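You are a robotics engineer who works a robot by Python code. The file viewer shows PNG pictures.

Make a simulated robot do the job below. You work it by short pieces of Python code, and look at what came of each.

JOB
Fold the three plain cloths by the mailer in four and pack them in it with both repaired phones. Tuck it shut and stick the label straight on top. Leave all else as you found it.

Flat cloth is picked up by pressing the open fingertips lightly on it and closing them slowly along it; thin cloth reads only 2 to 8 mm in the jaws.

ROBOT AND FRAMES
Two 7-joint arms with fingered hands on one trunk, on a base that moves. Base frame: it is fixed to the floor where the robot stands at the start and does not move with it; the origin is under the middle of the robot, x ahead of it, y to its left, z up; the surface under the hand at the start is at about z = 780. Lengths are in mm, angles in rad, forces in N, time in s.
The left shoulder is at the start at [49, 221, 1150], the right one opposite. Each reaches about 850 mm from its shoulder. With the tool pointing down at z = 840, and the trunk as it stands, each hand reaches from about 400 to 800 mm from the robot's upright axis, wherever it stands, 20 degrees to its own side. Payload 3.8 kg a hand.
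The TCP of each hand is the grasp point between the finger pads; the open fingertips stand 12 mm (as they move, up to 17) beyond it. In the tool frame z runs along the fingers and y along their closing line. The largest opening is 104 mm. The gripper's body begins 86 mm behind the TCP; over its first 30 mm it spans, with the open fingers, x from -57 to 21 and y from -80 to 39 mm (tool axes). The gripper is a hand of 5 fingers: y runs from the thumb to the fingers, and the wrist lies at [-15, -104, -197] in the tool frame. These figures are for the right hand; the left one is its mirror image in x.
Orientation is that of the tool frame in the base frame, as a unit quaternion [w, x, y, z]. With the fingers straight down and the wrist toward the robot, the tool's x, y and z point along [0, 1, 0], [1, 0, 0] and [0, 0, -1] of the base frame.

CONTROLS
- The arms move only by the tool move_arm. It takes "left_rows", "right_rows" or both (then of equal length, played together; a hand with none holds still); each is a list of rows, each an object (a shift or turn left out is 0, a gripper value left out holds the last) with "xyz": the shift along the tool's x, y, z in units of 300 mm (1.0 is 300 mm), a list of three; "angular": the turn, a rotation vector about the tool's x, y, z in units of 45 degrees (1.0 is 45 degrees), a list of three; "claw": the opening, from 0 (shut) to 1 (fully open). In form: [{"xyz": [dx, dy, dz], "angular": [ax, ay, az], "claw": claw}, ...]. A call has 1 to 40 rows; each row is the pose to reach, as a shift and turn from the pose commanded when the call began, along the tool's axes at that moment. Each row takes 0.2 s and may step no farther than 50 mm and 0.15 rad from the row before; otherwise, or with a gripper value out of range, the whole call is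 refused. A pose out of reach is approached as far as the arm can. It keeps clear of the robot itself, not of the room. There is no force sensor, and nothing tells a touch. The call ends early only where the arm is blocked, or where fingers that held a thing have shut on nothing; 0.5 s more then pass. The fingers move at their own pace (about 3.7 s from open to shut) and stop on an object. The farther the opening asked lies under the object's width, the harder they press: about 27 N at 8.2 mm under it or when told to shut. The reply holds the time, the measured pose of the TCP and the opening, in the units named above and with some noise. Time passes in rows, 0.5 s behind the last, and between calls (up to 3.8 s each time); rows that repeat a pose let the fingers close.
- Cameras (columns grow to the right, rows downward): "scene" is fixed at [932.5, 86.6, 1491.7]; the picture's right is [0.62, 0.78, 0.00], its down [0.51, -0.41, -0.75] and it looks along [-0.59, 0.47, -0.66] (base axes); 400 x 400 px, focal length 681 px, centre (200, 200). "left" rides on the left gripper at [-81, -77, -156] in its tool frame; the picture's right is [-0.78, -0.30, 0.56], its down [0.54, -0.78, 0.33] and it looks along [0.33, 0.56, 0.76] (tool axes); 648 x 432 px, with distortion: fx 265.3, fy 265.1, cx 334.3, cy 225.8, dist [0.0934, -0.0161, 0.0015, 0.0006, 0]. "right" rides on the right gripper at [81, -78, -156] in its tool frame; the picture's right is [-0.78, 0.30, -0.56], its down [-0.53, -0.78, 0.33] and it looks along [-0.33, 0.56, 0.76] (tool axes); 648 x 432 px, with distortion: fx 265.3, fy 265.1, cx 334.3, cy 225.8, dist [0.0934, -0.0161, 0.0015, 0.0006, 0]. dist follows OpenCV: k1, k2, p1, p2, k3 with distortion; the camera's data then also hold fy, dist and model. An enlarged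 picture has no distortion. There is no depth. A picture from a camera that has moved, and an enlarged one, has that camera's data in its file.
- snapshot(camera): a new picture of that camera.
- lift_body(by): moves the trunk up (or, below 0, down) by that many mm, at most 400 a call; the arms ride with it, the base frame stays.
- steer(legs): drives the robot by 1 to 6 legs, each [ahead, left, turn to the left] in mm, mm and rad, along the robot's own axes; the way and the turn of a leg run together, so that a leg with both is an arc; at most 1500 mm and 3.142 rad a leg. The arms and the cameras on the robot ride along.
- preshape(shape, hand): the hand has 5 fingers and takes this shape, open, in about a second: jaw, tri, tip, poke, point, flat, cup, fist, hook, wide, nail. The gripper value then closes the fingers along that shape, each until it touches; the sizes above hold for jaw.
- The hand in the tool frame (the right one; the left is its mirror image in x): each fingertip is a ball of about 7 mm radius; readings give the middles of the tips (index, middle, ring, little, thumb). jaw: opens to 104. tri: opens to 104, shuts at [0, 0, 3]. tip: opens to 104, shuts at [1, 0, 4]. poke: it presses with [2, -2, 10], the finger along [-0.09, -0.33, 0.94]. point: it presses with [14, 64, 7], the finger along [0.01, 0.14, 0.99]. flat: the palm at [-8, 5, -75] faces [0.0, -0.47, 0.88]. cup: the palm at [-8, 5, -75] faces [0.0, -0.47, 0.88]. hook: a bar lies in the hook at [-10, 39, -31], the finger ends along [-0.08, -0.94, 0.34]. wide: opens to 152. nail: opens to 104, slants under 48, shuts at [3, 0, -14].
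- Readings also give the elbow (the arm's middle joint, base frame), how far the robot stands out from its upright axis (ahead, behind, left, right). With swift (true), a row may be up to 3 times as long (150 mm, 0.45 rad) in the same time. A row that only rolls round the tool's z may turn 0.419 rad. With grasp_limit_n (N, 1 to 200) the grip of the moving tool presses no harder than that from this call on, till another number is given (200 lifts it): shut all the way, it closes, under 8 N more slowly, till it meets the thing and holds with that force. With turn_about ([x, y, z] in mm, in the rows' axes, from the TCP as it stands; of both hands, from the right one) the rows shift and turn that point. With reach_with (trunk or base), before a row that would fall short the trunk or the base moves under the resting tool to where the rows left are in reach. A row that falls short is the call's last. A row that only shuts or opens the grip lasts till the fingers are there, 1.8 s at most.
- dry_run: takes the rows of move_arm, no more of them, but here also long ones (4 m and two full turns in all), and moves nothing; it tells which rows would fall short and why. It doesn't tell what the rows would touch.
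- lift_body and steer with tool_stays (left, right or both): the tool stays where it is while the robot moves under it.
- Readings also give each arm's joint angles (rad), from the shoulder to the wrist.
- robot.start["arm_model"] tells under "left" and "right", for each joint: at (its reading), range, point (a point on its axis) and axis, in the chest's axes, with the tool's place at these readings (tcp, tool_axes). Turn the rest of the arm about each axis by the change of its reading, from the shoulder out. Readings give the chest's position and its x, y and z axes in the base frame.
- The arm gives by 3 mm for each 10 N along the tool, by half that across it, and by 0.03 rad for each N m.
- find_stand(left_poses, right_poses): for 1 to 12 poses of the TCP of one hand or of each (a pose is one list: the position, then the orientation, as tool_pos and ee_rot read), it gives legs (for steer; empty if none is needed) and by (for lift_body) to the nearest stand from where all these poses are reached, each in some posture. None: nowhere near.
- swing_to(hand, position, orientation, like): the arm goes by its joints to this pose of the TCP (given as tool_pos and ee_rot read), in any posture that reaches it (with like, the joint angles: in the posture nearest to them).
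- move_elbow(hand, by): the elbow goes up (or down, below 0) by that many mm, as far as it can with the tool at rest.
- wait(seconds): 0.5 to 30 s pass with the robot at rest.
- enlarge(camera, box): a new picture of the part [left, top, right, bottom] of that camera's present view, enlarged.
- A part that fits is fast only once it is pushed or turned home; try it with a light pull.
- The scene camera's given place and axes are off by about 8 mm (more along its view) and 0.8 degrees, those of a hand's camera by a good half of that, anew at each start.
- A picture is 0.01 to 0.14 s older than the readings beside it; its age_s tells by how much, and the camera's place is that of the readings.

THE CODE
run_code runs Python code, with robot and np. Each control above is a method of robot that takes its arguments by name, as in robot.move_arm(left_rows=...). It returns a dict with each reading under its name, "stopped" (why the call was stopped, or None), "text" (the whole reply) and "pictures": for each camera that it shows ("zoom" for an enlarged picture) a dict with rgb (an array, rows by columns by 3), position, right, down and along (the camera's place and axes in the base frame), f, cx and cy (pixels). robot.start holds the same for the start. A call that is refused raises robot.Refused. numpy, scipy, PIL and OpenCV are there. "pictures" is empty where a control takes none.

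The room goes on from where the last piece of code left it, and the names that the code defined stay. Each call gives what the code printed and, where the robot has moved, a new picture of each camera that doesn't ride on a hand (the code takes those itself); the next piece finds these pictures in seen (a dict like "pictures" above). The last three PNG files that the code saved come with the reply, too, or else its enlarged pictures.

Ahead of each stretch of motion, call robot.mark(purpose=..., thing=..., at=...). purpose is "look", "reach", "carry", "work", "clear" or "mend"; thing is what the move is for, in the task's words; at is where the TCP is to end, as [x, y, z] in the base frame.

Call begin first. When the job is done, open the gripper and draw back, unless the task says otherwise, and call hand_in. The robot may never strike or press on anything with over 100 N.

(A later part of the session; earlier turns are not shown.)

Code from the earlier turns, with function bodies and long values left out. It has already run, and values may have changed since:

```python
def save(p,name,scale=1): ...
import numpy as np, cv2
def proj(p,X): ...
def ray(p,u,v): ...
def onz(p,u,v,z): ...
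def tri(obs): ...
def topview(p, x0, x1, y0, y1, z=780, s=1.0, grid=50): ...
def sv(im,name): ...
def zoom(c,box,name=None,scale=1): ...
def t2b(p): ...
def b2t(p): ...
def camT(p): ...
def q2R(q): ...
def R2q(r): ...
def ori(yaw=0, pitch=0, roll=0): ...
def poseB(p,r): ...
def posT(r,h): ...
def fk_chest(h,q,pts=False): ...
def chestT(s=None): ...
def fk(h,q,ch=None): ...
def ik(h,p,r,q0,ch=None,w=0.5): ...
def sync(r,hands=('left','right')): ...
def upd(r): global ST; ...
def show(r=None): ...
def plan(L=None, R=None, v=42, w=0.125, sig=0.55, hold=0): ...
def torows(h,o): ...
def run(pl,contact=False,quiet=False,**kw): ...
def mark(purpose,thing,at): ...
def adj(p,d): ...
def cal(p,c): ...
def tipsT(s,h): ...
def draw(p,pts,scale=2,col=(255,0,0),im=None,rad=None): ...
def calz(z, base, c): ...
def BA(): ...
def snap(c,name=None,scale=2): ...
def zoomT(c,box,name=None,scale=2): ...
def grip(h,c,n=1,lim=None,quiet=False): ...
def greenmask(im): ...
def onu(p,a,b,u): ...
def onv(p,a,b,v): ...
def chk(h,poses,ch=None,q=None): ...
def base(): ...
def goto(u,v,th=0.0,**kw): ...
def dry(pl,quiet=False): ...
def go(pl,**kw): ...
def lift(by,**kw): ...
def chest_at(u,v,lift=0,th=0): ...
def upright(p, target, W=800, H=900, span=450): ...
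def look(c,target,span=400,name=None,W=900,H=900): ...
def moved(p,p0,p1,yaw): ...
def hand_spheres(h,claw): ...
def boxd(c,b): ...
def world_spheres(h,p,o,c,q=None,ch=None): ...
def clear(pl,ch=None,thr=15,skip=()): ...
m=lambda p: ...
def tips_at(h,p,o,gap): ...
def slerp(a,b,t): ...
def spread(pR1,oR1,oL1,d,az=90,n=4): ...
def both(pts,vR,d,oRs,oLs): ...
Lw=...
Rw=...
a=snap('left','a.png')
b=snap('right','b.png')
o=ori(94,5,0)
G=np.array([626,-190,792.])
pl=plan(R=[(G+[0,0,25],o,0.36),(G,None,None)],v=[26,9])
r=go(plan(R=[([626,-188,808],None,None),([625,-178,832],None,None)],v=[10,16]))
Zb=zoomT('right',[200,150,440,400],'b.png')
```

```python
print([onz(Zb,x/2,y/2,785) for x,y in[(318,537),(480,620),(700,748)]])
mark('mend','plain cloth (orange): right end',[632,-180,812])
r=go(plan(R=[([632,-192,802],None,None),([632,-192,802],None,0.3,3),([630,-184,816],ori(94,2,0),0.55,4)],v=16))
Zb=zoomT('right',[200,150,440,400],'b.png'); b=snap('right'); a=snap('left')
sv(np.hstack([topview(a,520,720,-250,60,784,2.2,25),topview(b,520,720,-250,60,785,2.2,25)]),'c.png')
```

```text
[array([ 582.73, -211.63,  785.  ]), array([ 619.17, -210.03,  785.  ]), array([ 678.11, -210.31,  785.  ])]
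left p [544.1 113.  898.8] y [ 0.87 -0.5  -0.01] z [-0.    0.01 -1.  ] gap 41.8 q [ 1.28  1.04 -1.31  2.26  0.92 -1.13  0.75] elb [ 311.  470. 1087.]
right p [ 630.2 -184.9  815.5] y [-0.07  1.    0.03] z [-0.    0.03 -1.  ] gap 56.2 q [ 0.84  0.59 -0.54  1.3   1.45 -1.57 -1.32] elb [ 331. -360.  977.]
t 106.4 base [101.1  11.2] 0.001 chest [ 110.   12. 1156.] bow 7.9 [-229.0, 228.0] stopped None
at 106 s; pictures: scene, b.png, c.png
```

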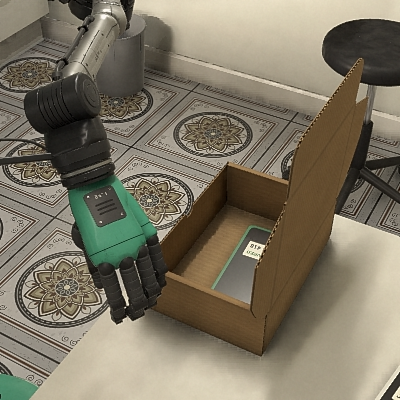

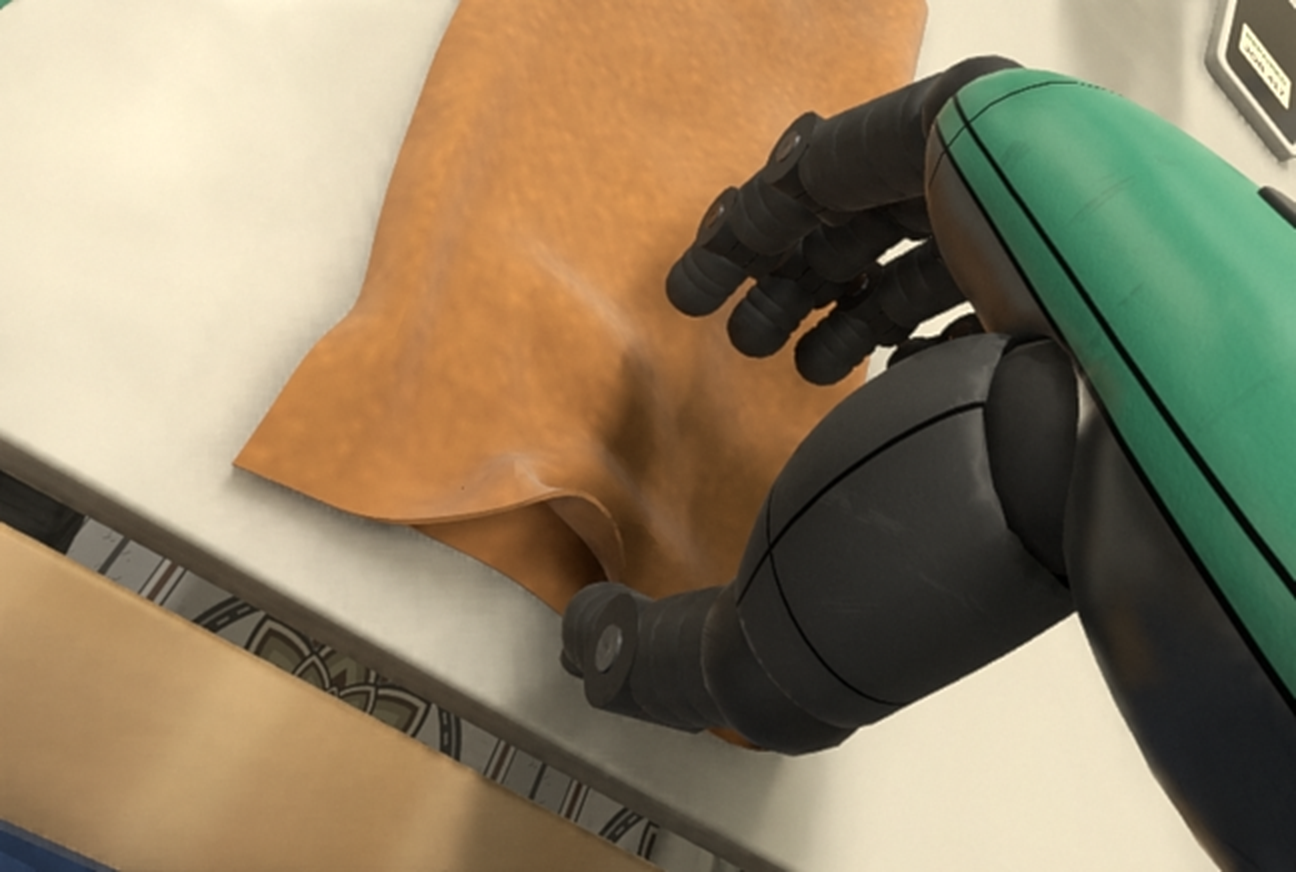

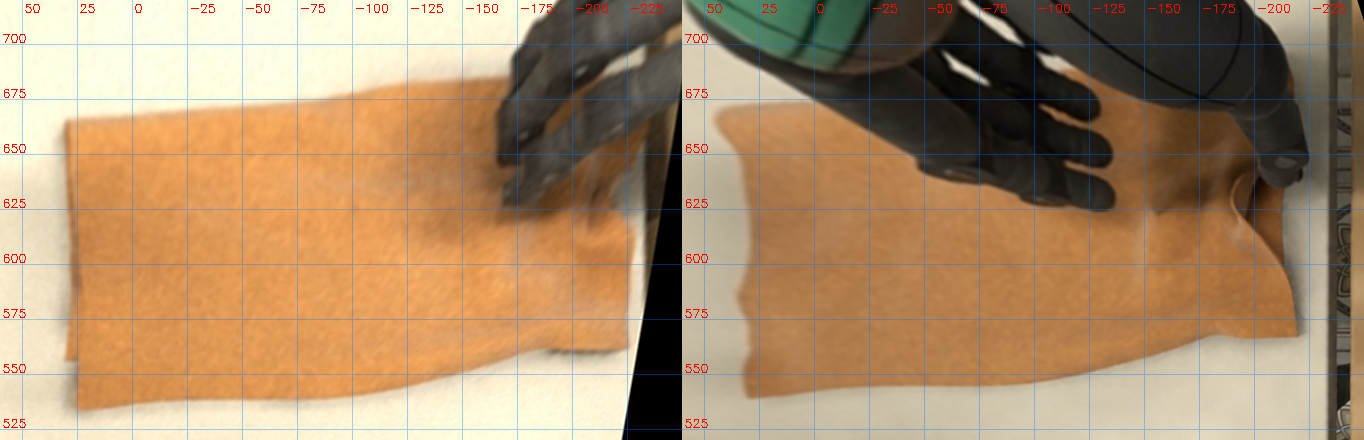

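```python
o=ori(93,2,0); G=np.array([636,-164,792.5])
mark('mend','plain cloth (orange): right end',G)
r=go(plan(R=[(G+[0,0,16],o,0.53),(G,None,None)],v=[20,8]),contact=True); print(r['right_fingertips'])
Zb=zoomT('right',[220,150,440,380],'a.png')
r=run(plan(R=[(G,None,0.0,10),(None,None,0.0,2)],sig=0.3),contact=True); print(r['right_fingertips'])
Zb=zoomT('right',[220,150,440,380],'b.png')
```

```text
right off by [ 0.3 -0.   3.3] 0.007
left p [543.3 113.4 899.2] y [ 0.87 -0.5  -0.  ] z [-0.  0. -1.] gap 41.8 q [ 1.28  1.04 -1.31  2.26  0.92 -1.13  0.75] elb [ 311.  470. 1087.]
right p [ 636.3 -164.   795.8] y [-0.05  1.    0.03] z [-0.    0.03 -1.  ] gap 55.5 q [ 0.85  0.54 -0.57  1.25  1.41 -1.52 -1.31] elb [ 336. -345.  971.]
t 107.7 base [101.1  11.2] 0.001 chest [ 109.   12. 1156.] bow 7.8 [-229.0, 228.0] stopped None
[[6.1, 35.4, 3.6], [-10.7, 34.5, 3.9], [-28.0, 37.0, 1.3], [-42.3, 37.7, -11.3], [-0.8, -36.4, 2.6]]
left p [543.8 113.2 899. ] y [ 0.87 -0.5  -0.01] z [-0.    0.01 -1.  ] gap 41.8 q [ 1.28  1.04 -1.31  2.26  0.92 -1.13  0.75] elb [ 311.  470. 1087.]
right p [ 636.1 -164.1  794. ] y [-0.05  1.    0.04] z [-0.    0.04 -1.  ] gap 10.7 q [ 0.84  0.54 -0.56  1.25  1.41 -1.52 -1.32] elb [ 336. -345.  971.]
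t 111.6 base [101.1  11.2] 0.001 chest [ 110.   12. 1156.] bow 7.8 [-229.0, 228.0] stopped None
[[7.2, 11.1, 3.5], [-11.0, 12.2, 2.5], [-28.3, 8.0, 1.5], [-43.6, 9.8, -12.3], [2.0, -3.3, -0.2]]
at 112 s; pictures: scene, a.png, b.png
```

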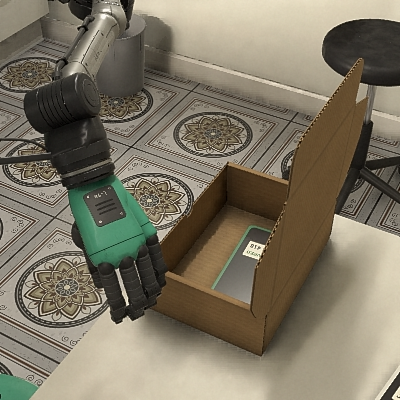

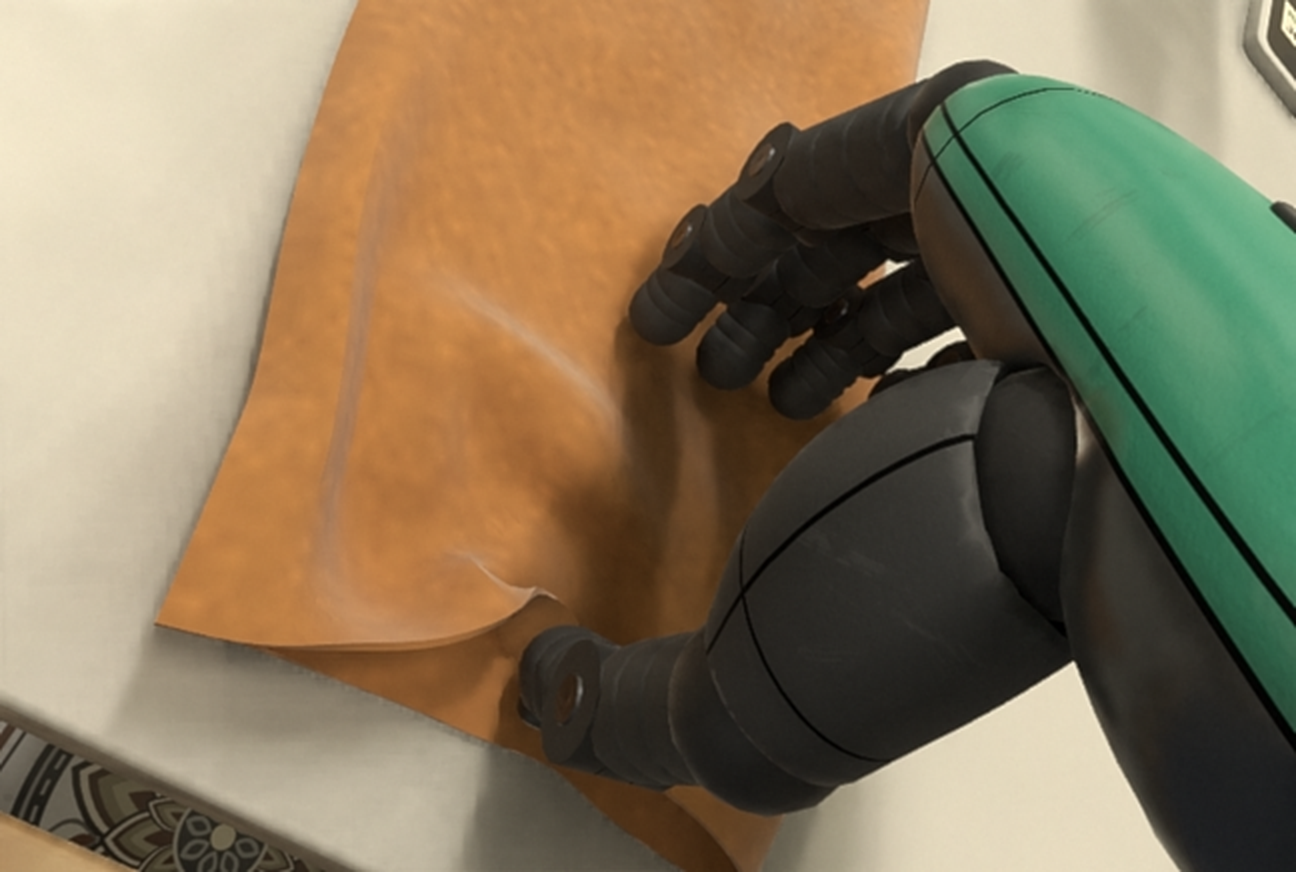

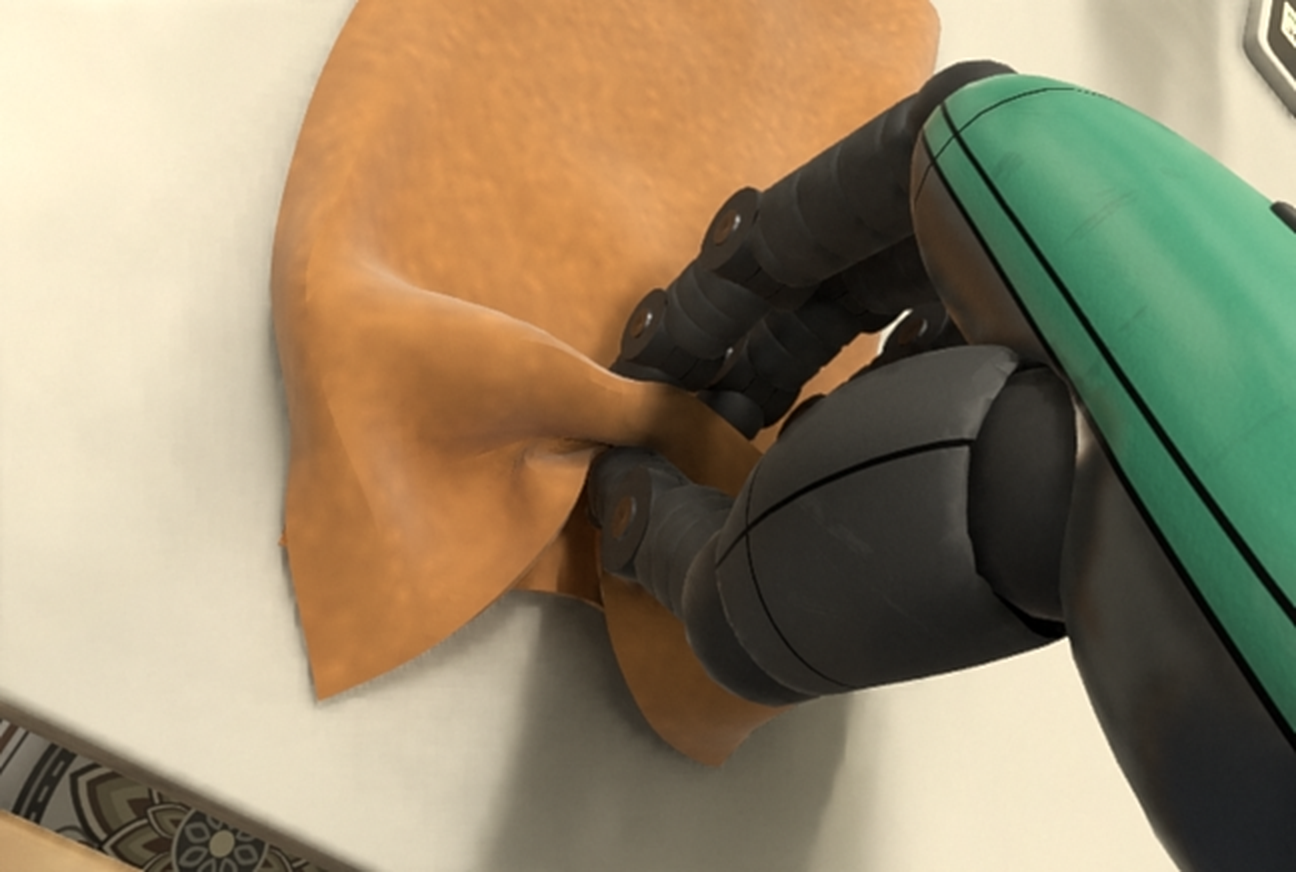

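```python
mark('work','plain cloth (orange): second fold',[634,-150,860])
r=go(plan(R=[([636,-162,812],None,None),([634,-150,860],None,None)],v=[12,20])); print(r['right_fingertips'])
Zb=zoomT('right',[180,130,440,420],'b.png'); Za=snap('left','a.png')
```

```text
left p [544.2 113.4 898.9] y [ 0.87 -0.5  -0.01] z [-0.    0.01 -1.  ] gap 41.8 q [ 1.28  1.04 -1.31  2.26  0.92 -1.13  0.75] elb [ 311.  470. 1087.]
right p [ 634.  -150.1  860.1] y [-0.05  1.    0.03] z [-0.    0.03 -1.  ] gap 7.8 q [ 0.92  0.56 -0.56  1.38  1.45 -1.6  -1.16] elb [ 346. -353.  987.]
t 113.6 base [101.1  11.2] 0.001 chest [ 111.   12. 1156.] bow 7.9 [-229.0, 228.0] stopped None
[[7.8, 10.8, 4.4], [-11.2, 11.7, 3.8], [-28.2, 5.8, 0.6], [-42.0, 7.4, -12.2], [2.0, -3.3, -0.2]]
at 114 s; pictures: scene, b.png, a.png
```

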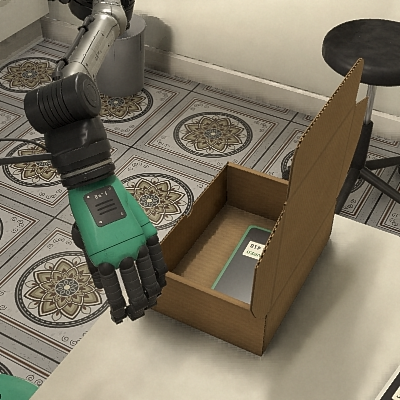

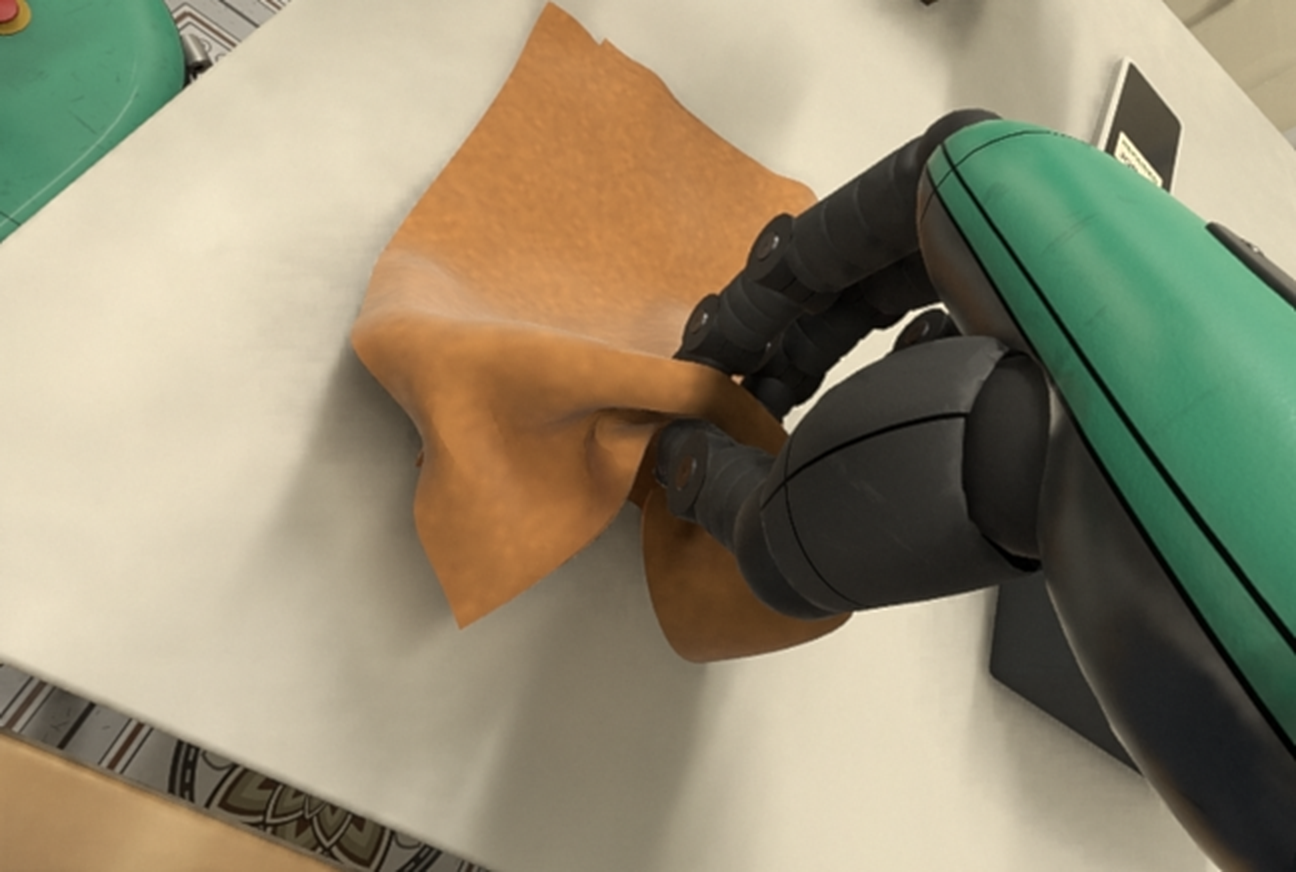

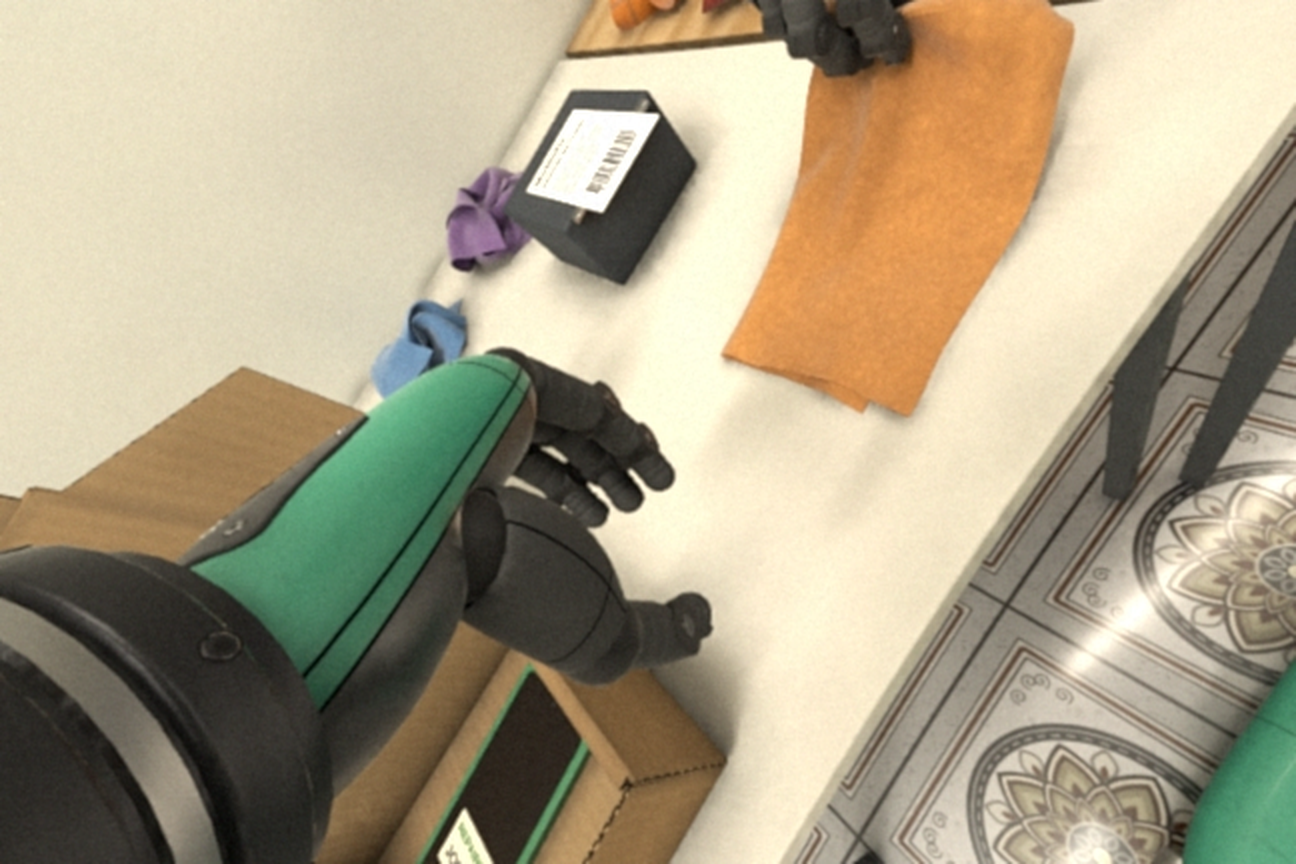

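```python
pl=plan(R=[([630,-120,930],None,None),([622,-125,1015],ori(92,4),None)],L=[([545,160,925],ori(-40,5),None),([555,200,935],ori(-55,10),0.5)],v=26,sig=0.8)
if not clear(pl,thr=8):
    mark('work','plain cloth (orange): second fold',[622,-125,1015])
    r=go(pl)
    U1=look('left',[622,-125,900],330,'a.png'); U2=look('right',[622,-125,900],330,'b.png')
```

```text
clearance (mm,row,sphere): ok
left p [554.7 201.4 934. ] y [ 0.57 -0.81  0.17] z [ 0.1  -0.14 -0.98] gap 51.4 q [ 1.24  1.41 -1.2   2.14  1.71 -0.74 -0.36] elb [ 223.  516. 1127.]
right p [ 622.1 -125.  1015.5] y [-0.03  1.    0.07] z [-0.    0.07 -1.  ] gap 7.8 q [ 1.13  0.53 -0.49  1.5   1.55 -1.78 -0.87] elb [ 381. -346. 1032.]
t 115.9 base [101.1  11.2] 0.001 chest [ 111.   12. 1156.] bow 7.9 [-229.0, 228.0] stopped None
at 117 s; pictures: scene, a.png, b.png
```

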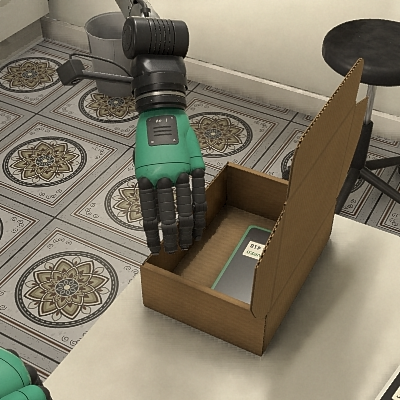

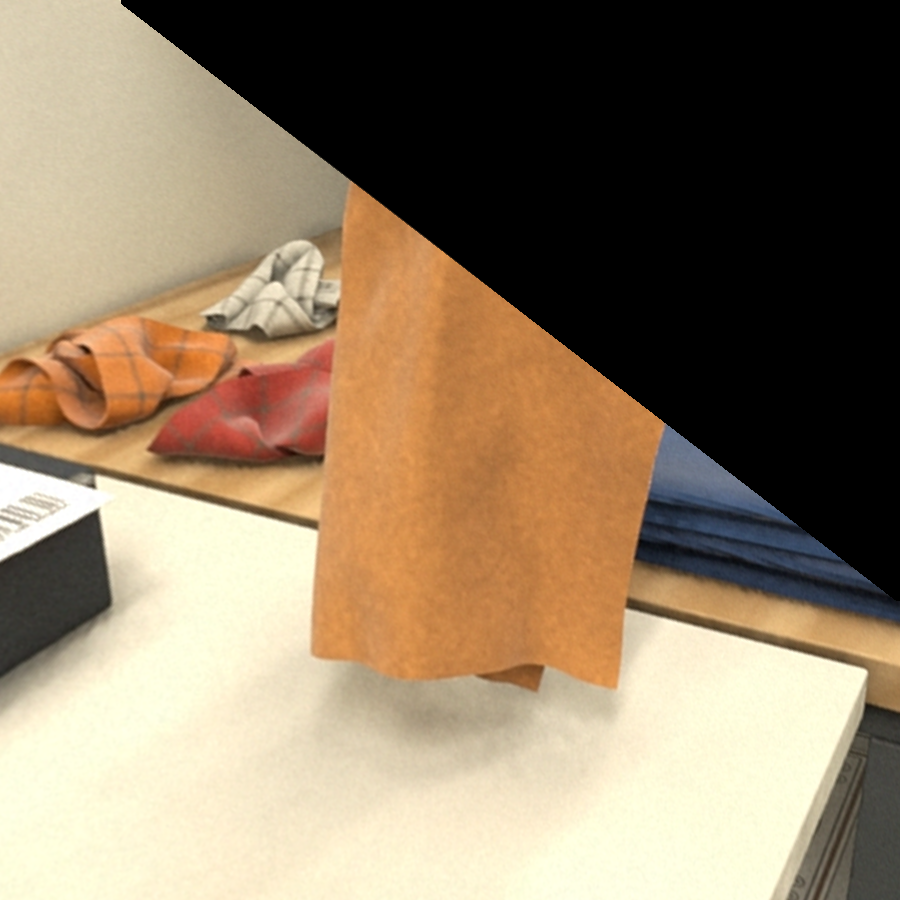

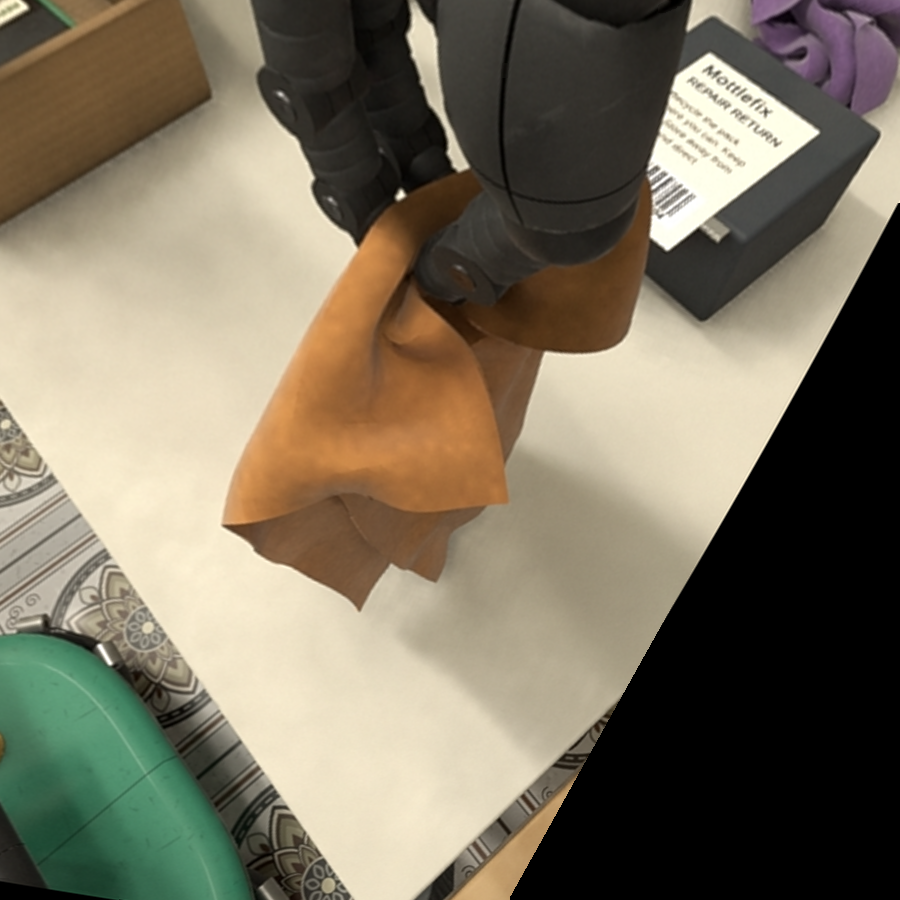

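```python
X1=tri([(U1,616,689),(U2,361,610)]);X2=tri([(U1,539,692),(U2,437,582)]);print(X1,X2)
zb=min(X1[0][2],X2[0][2]); zt=1015-(zb-783); print('touch at',zt)
o=ori(92,2)
pl=plan(R=[([622,-115,zt+2],o,None),([622,-80,zt-22],None,None),([622,-25,zt-75],None,None),([622,25,862],None,None),([622,62,832],None,None),([622,30,850],None,None),([622,-5,856],None,None)],v=[16,16,20,20,18,14,16],sig=0.6)
if not clear(pl,thr=8):
    mark('work','plain cloth (orange): second fold',[622,-5,856])
    r=go(pl)
    a=snap('left','a.png'); b=snap('right','b.png')
    sv(np.hstack([topview(a,520,720,-200,110,784,2.0,25),topview(b,520,720,-200,110,785,2.0,25)]),'c.png')
```

```text
(array([ 560.12, -131.2 ,  813.78]), array([5.12, 5.12])) (array([ 596.17, -140.65,  795.73]), array([5.69, 5.69]))
touch at 1002.2715823401942
clearance (mm,row,sphere): ok
left p [555.  201.5 934.7] y [ 0.57 -0.81  0.17] z [ 0.1  -0.14 -0.98] gap 51.4 q [ 1.24  1.41 -1.2   2.14  1.71 -0.74 -0.35] elb [ 223.  516. 1127.]
right p [621.6  -5.6 855.4] y [-0.03  1.    0.04] z [-0.01  0.04 -1.  ] gap 7.8 q [ 0.96  0.34 -0.73  1.41  1.31 -1.46 -0.92] elb [ 370. -289.  976.]
t 122.2 base [101.1  11.2] 0.001 chest [ 110.   12. 1157.] bow 7.8 [-229.0, 228.0] stopped None
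at 122 s; pictures: scene, a.png, b.png, c.png
```

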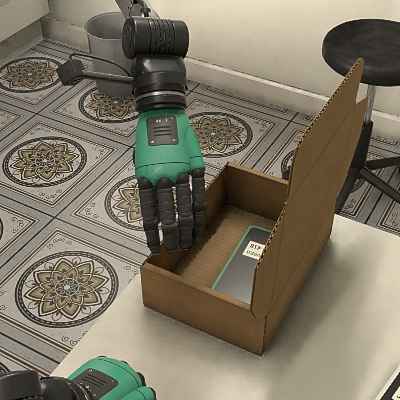

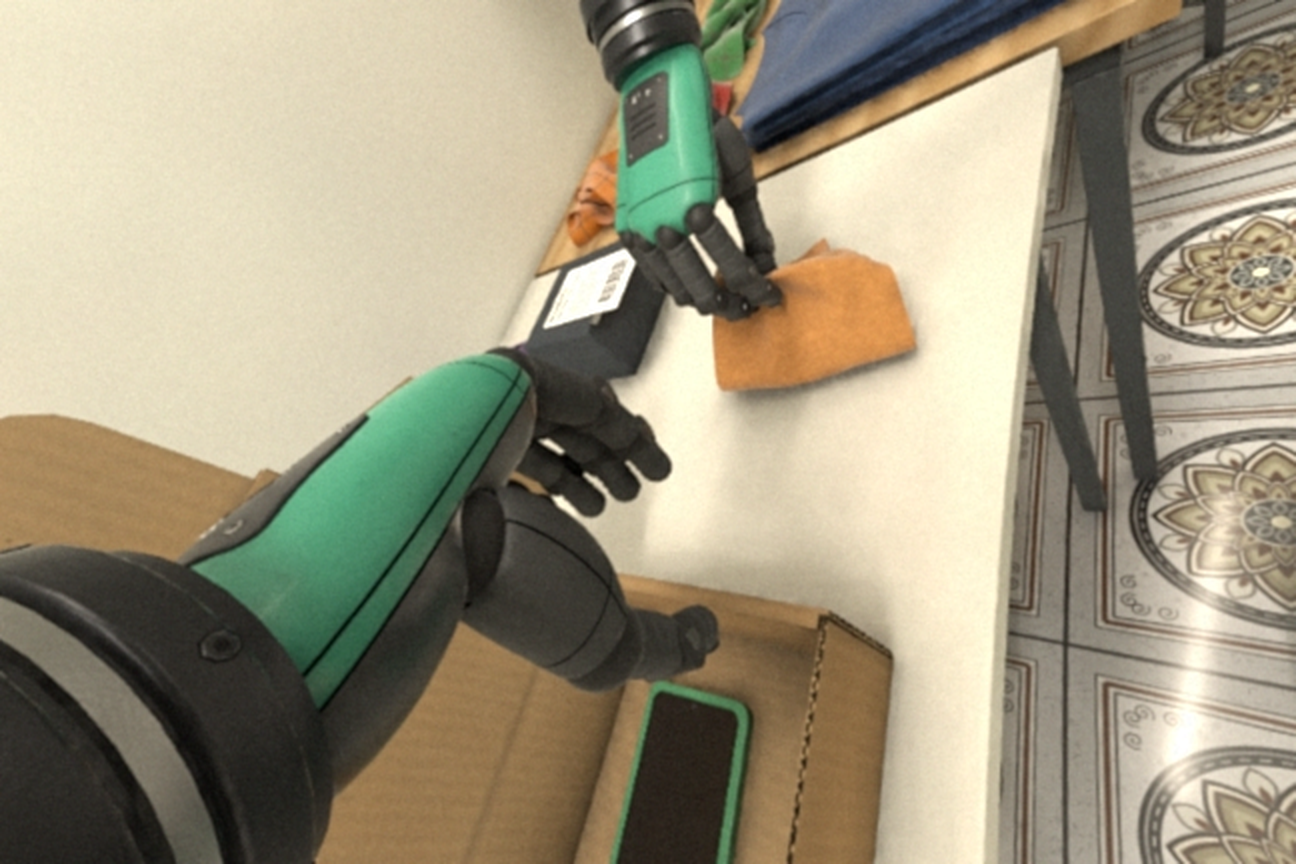

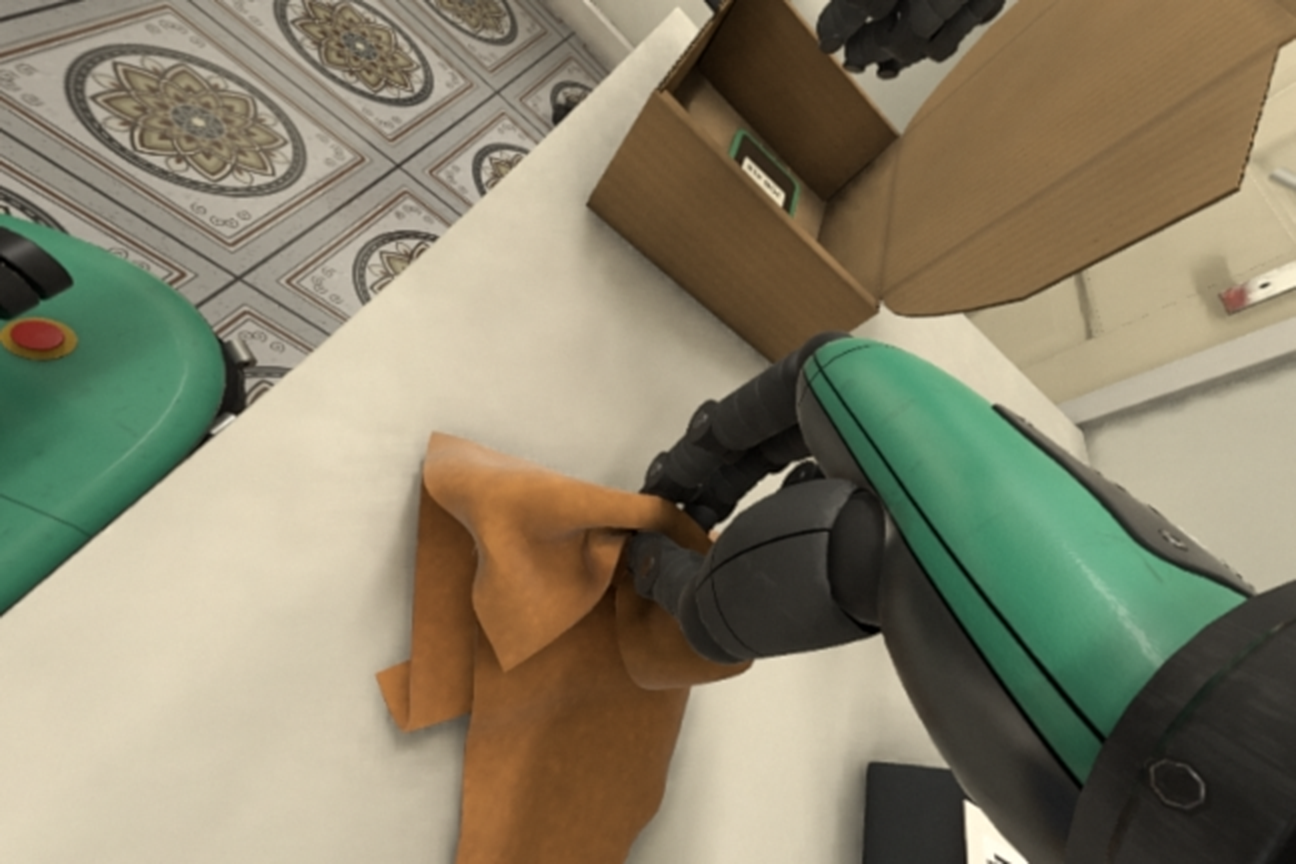

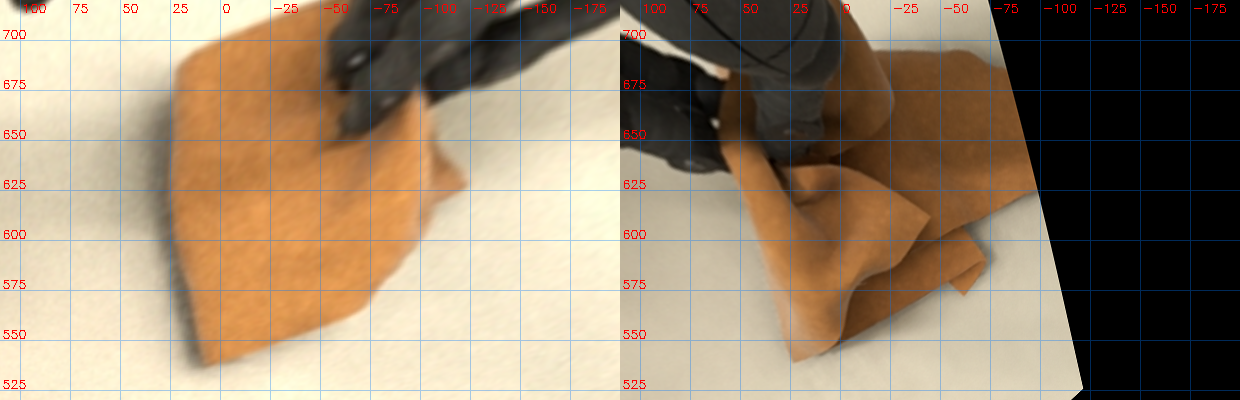

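```python
wp=[([590,-20,930],ori(65,5),None),([520,-30,1005],ori(30,12),None),([452,-30,1005],ori(5,15),None),([452,-30,945],ori(2,10),None),([520,-30,885],ori(0,5),None),([610,-30,840],ori(0,2),None),([700,-30,830],None,None)]
pl=plan(R=wp,v=26)
dry(pl); clear(pl)
chk('right',[(w[0],w[1] or ori(0,2)) for w in wp])
```

```text
dry 28 rows: right hand would fall short: row 12, 13, 14, 15, 16, 17 (row 12: joint 4 at its end (1 is at the shoulder); short by 21.0 mm and 0.122 rad; another posture of the arm reaches the last pose; with reach_with the robot looks for a place from which the rows are in reach)
clearance (mm,row,sphere): ok
right [590 -20 930] err 0.0 0.0 q [ 0.81  0.46 -0.58  1.89  1.07 -1.44 -0.29] elb [ 336. -326.  957.] wr [ 552. -136. 1117.]
right [ 520  -30 1005] err 0.0 0.0 q [ 0.68  0.42 -0.52  2.43  0.54 -1.72  0.45] elb [ 313. -316.  932.] wr [ 404. -114. 1176.]
right [ 452  -30 1005] err 20.9 0.109 q [ 1.55  0.54 -1.34  2.48  0.76 -1.98  1.59] elb [ 411. -337. 1116.] wr [ 328.  -25. 1183.]
right [452 -30 945] err 13.7 0.065 q [ 1.55  0.6  -1.56  2.48  0.67 -1.85  1.72] elb [ 404. -350. 1112.] wr [ 332.  -28. 1126.]
right [520 -30 885] err 0.0 0.0 q [ 1.48  0.69 -1.64  2.3   0.56 -1.57  1.63] elb [ 386. -373. 1094.] wr [ 399.  -45. 1072.]
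right [610 -30 840] err 0.0 0.0 q [ 1.45  0.61 -1.64  1.92  0.61 -1.32  1.47] elb [ 396. -354. 1084.] wr [ 499.  -45. 1033.]
right [700 -30 830] err 0.0 0.0 q [ 1.46  0.47 -1.61  1.54  0.69 -1.14  1.29] elb [ 413. -317. 1083.] wr [ 589.  -45. 1023.]
at 122 s; pictures: scene
```

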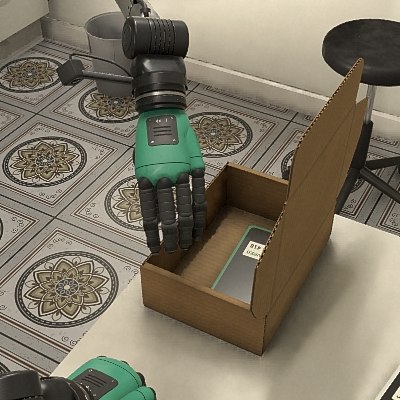

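```python
mark('mend','plain cloth (orange): re-lay over the table edge',[452,-40,1000])
pl=plan(R=[([610,-20,930],ori(70,5),None),([575,-40,1012],ori(35,10),None)],v=26)
r=go(pl,quiet=True)
r=goto(46,11)
pl=plan(R=[([452,-50,1012],ori(3,10),None),([450,-50,940],ori(2,6),None)],v=18,sig=0.8)
if not clear(pl,thr=8):
    r=go(pl)
    U1=look('left',[452,-50,850],330,'a.png'); U2=look('right',[452,-50,850],330,'b.png')
```

```text
left p [500.5 200.8 934. ] y [ 0.56 -0.81  0.17] z [ 0.1  -0.14 -0.99] gap 51.4 q [ 1.24  1.41 -1.2   2.14  1.71 -0.74 -0.35] elb [ 168.  516. 1127.]
right p [ 519.9  -40.5 1010.8] y [0.81 0.57 0.17] z [ 0.14  0.1  -0.99] gap 5.9 q [ 0.87  0.54 -0.56  2.21  0.79 -1.56  0.38] elb [ 284. -347.  976.]
t 126.4 base [43.7 14.6] -0.004 chest [  56.   12. 1157.] bow 7.9 [-229.0, 227.0] stopped None
clearance (mm,row,sphere): ok
left p [499.6 201.  934.8] y [ 0.56 -0.81  0.17] z [ 0.1  -0.14 -0.98] gap 51.4 q [ 1.24  1.41 -1.2   2.14  1.71 -0.74 -0.35] elb [ 168.  516. 1127.]
right p [449.5 -50.2 940.9] y [0.99 0.04 0.11] z [ 0.11  0.   -0.99] gap 5.5 q [ 0.74  0.52 -0.84  2.44  0.25 -1.9   1.  ] elb [ 259. -337.  945.]
t 129.5 base [43.8 14.6] -0.004 chest [  55.   12. 1157.] bow 7.8 [-229.0, 227.0] stopped None
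at 130 s; pictures: scene, a.png, b.png
```

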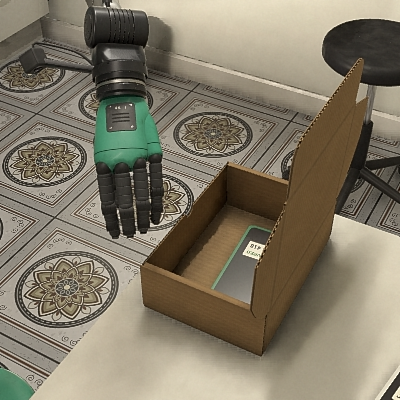

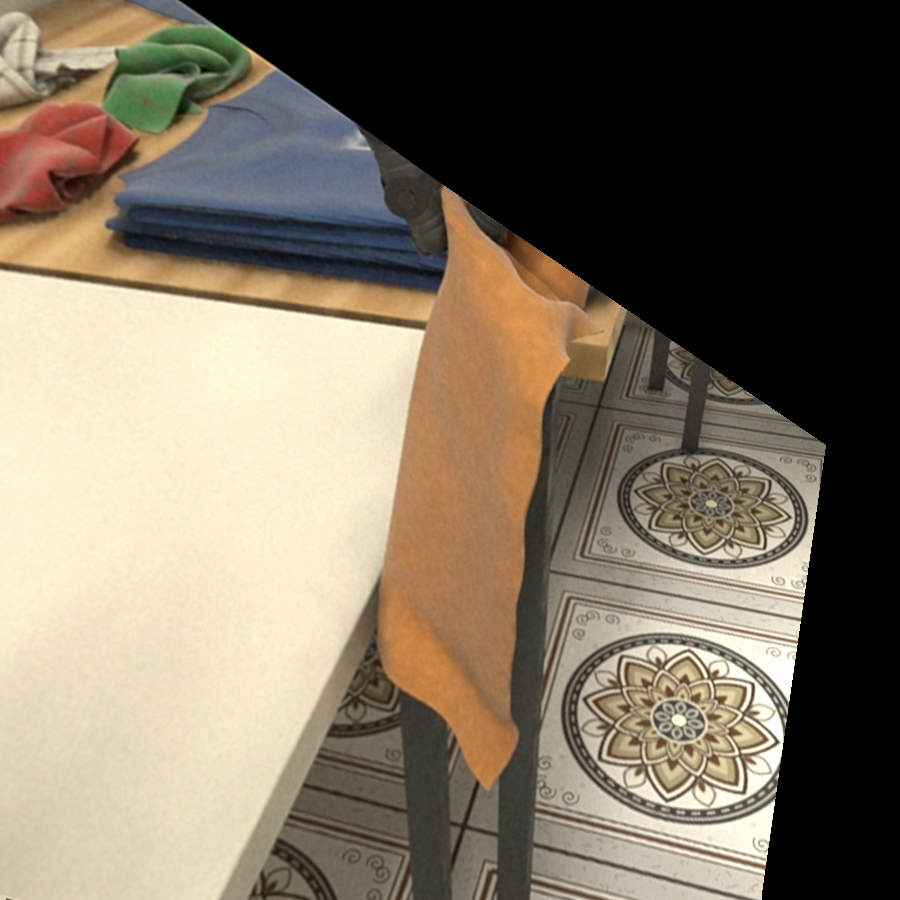

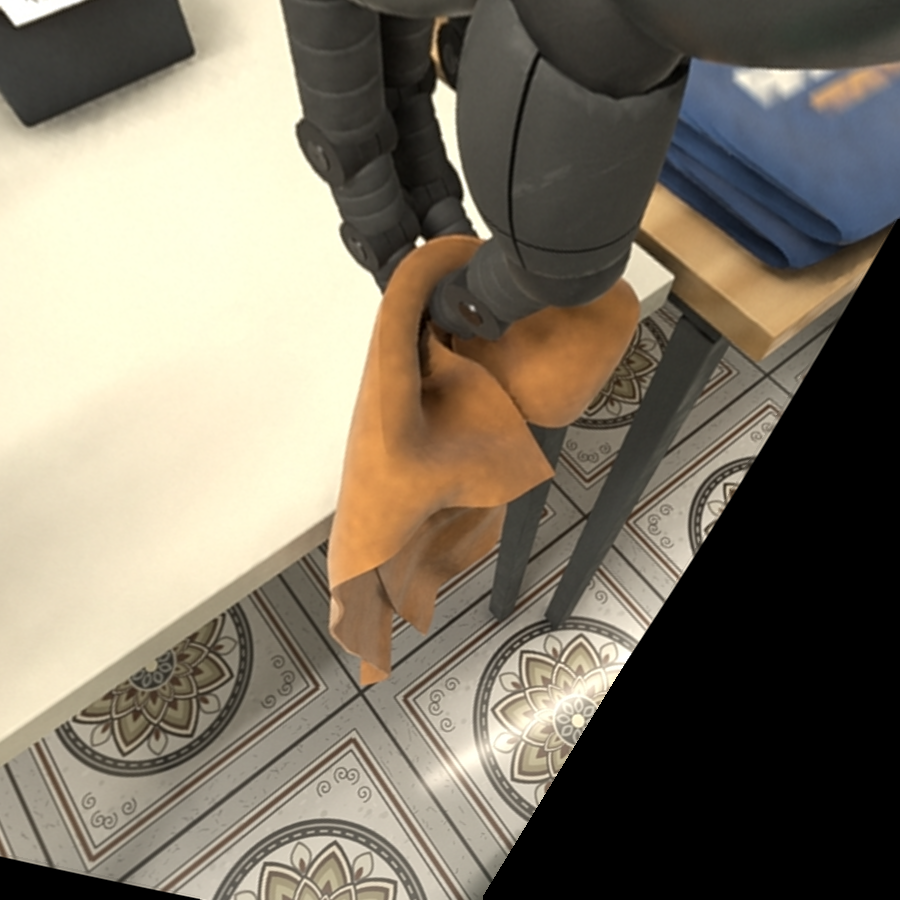

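```python
pl=plan(R=[([468,-50,880],ori(2,4),None),([520,-50,842],ori(2,2),None),([620,-50,830],None,None),([712,-50,826],None,None),([690,-50,845],None,None),([655,-50,855],None,None)],v=[22,22,22,18,14,16],sig=0.6)
if not clear(pl,thr=8):
    mark('work','plain cloth (orange): second fold',[655,-50,855])
    r=go(pl)
    a=snap('left','a.png'); b=snap('right','b.png')
    sv(np.hstack([topview(a,460,720,-160,80,784,2.5,25),topview(b,460,720,-160,80,785,2.5,25)]),'c.png')
```

```text
clearance (mm,row,sphere): ok
left p [499.6 200.9 934.8] y [ 0.56 -0.81  0.17] z [ 0.1  -0.14 -0.98] gap 51.4 q [ 1.24  1.41 -1.2   2.14  1.71 -0.74 -0.36] elb [ 168.  516. 1127.]
right p [654.1 -49.8 854.9] y [1.   0.04 0.04] z [ 0.04  0.   -1.  ] gap 5.5 q [ 0.94  0.35 -0.85  1.57  0.34 -1.37  0.76] elb [ 309. -289.  970.]
t 134.4 base [43.8 14.6] -0.004 chest [  55.   12. 1157.] bow 7.8 [-229.0, 227.0] stopped None
at 135 s; pictures: scene, a.png, b.png, c.png
```

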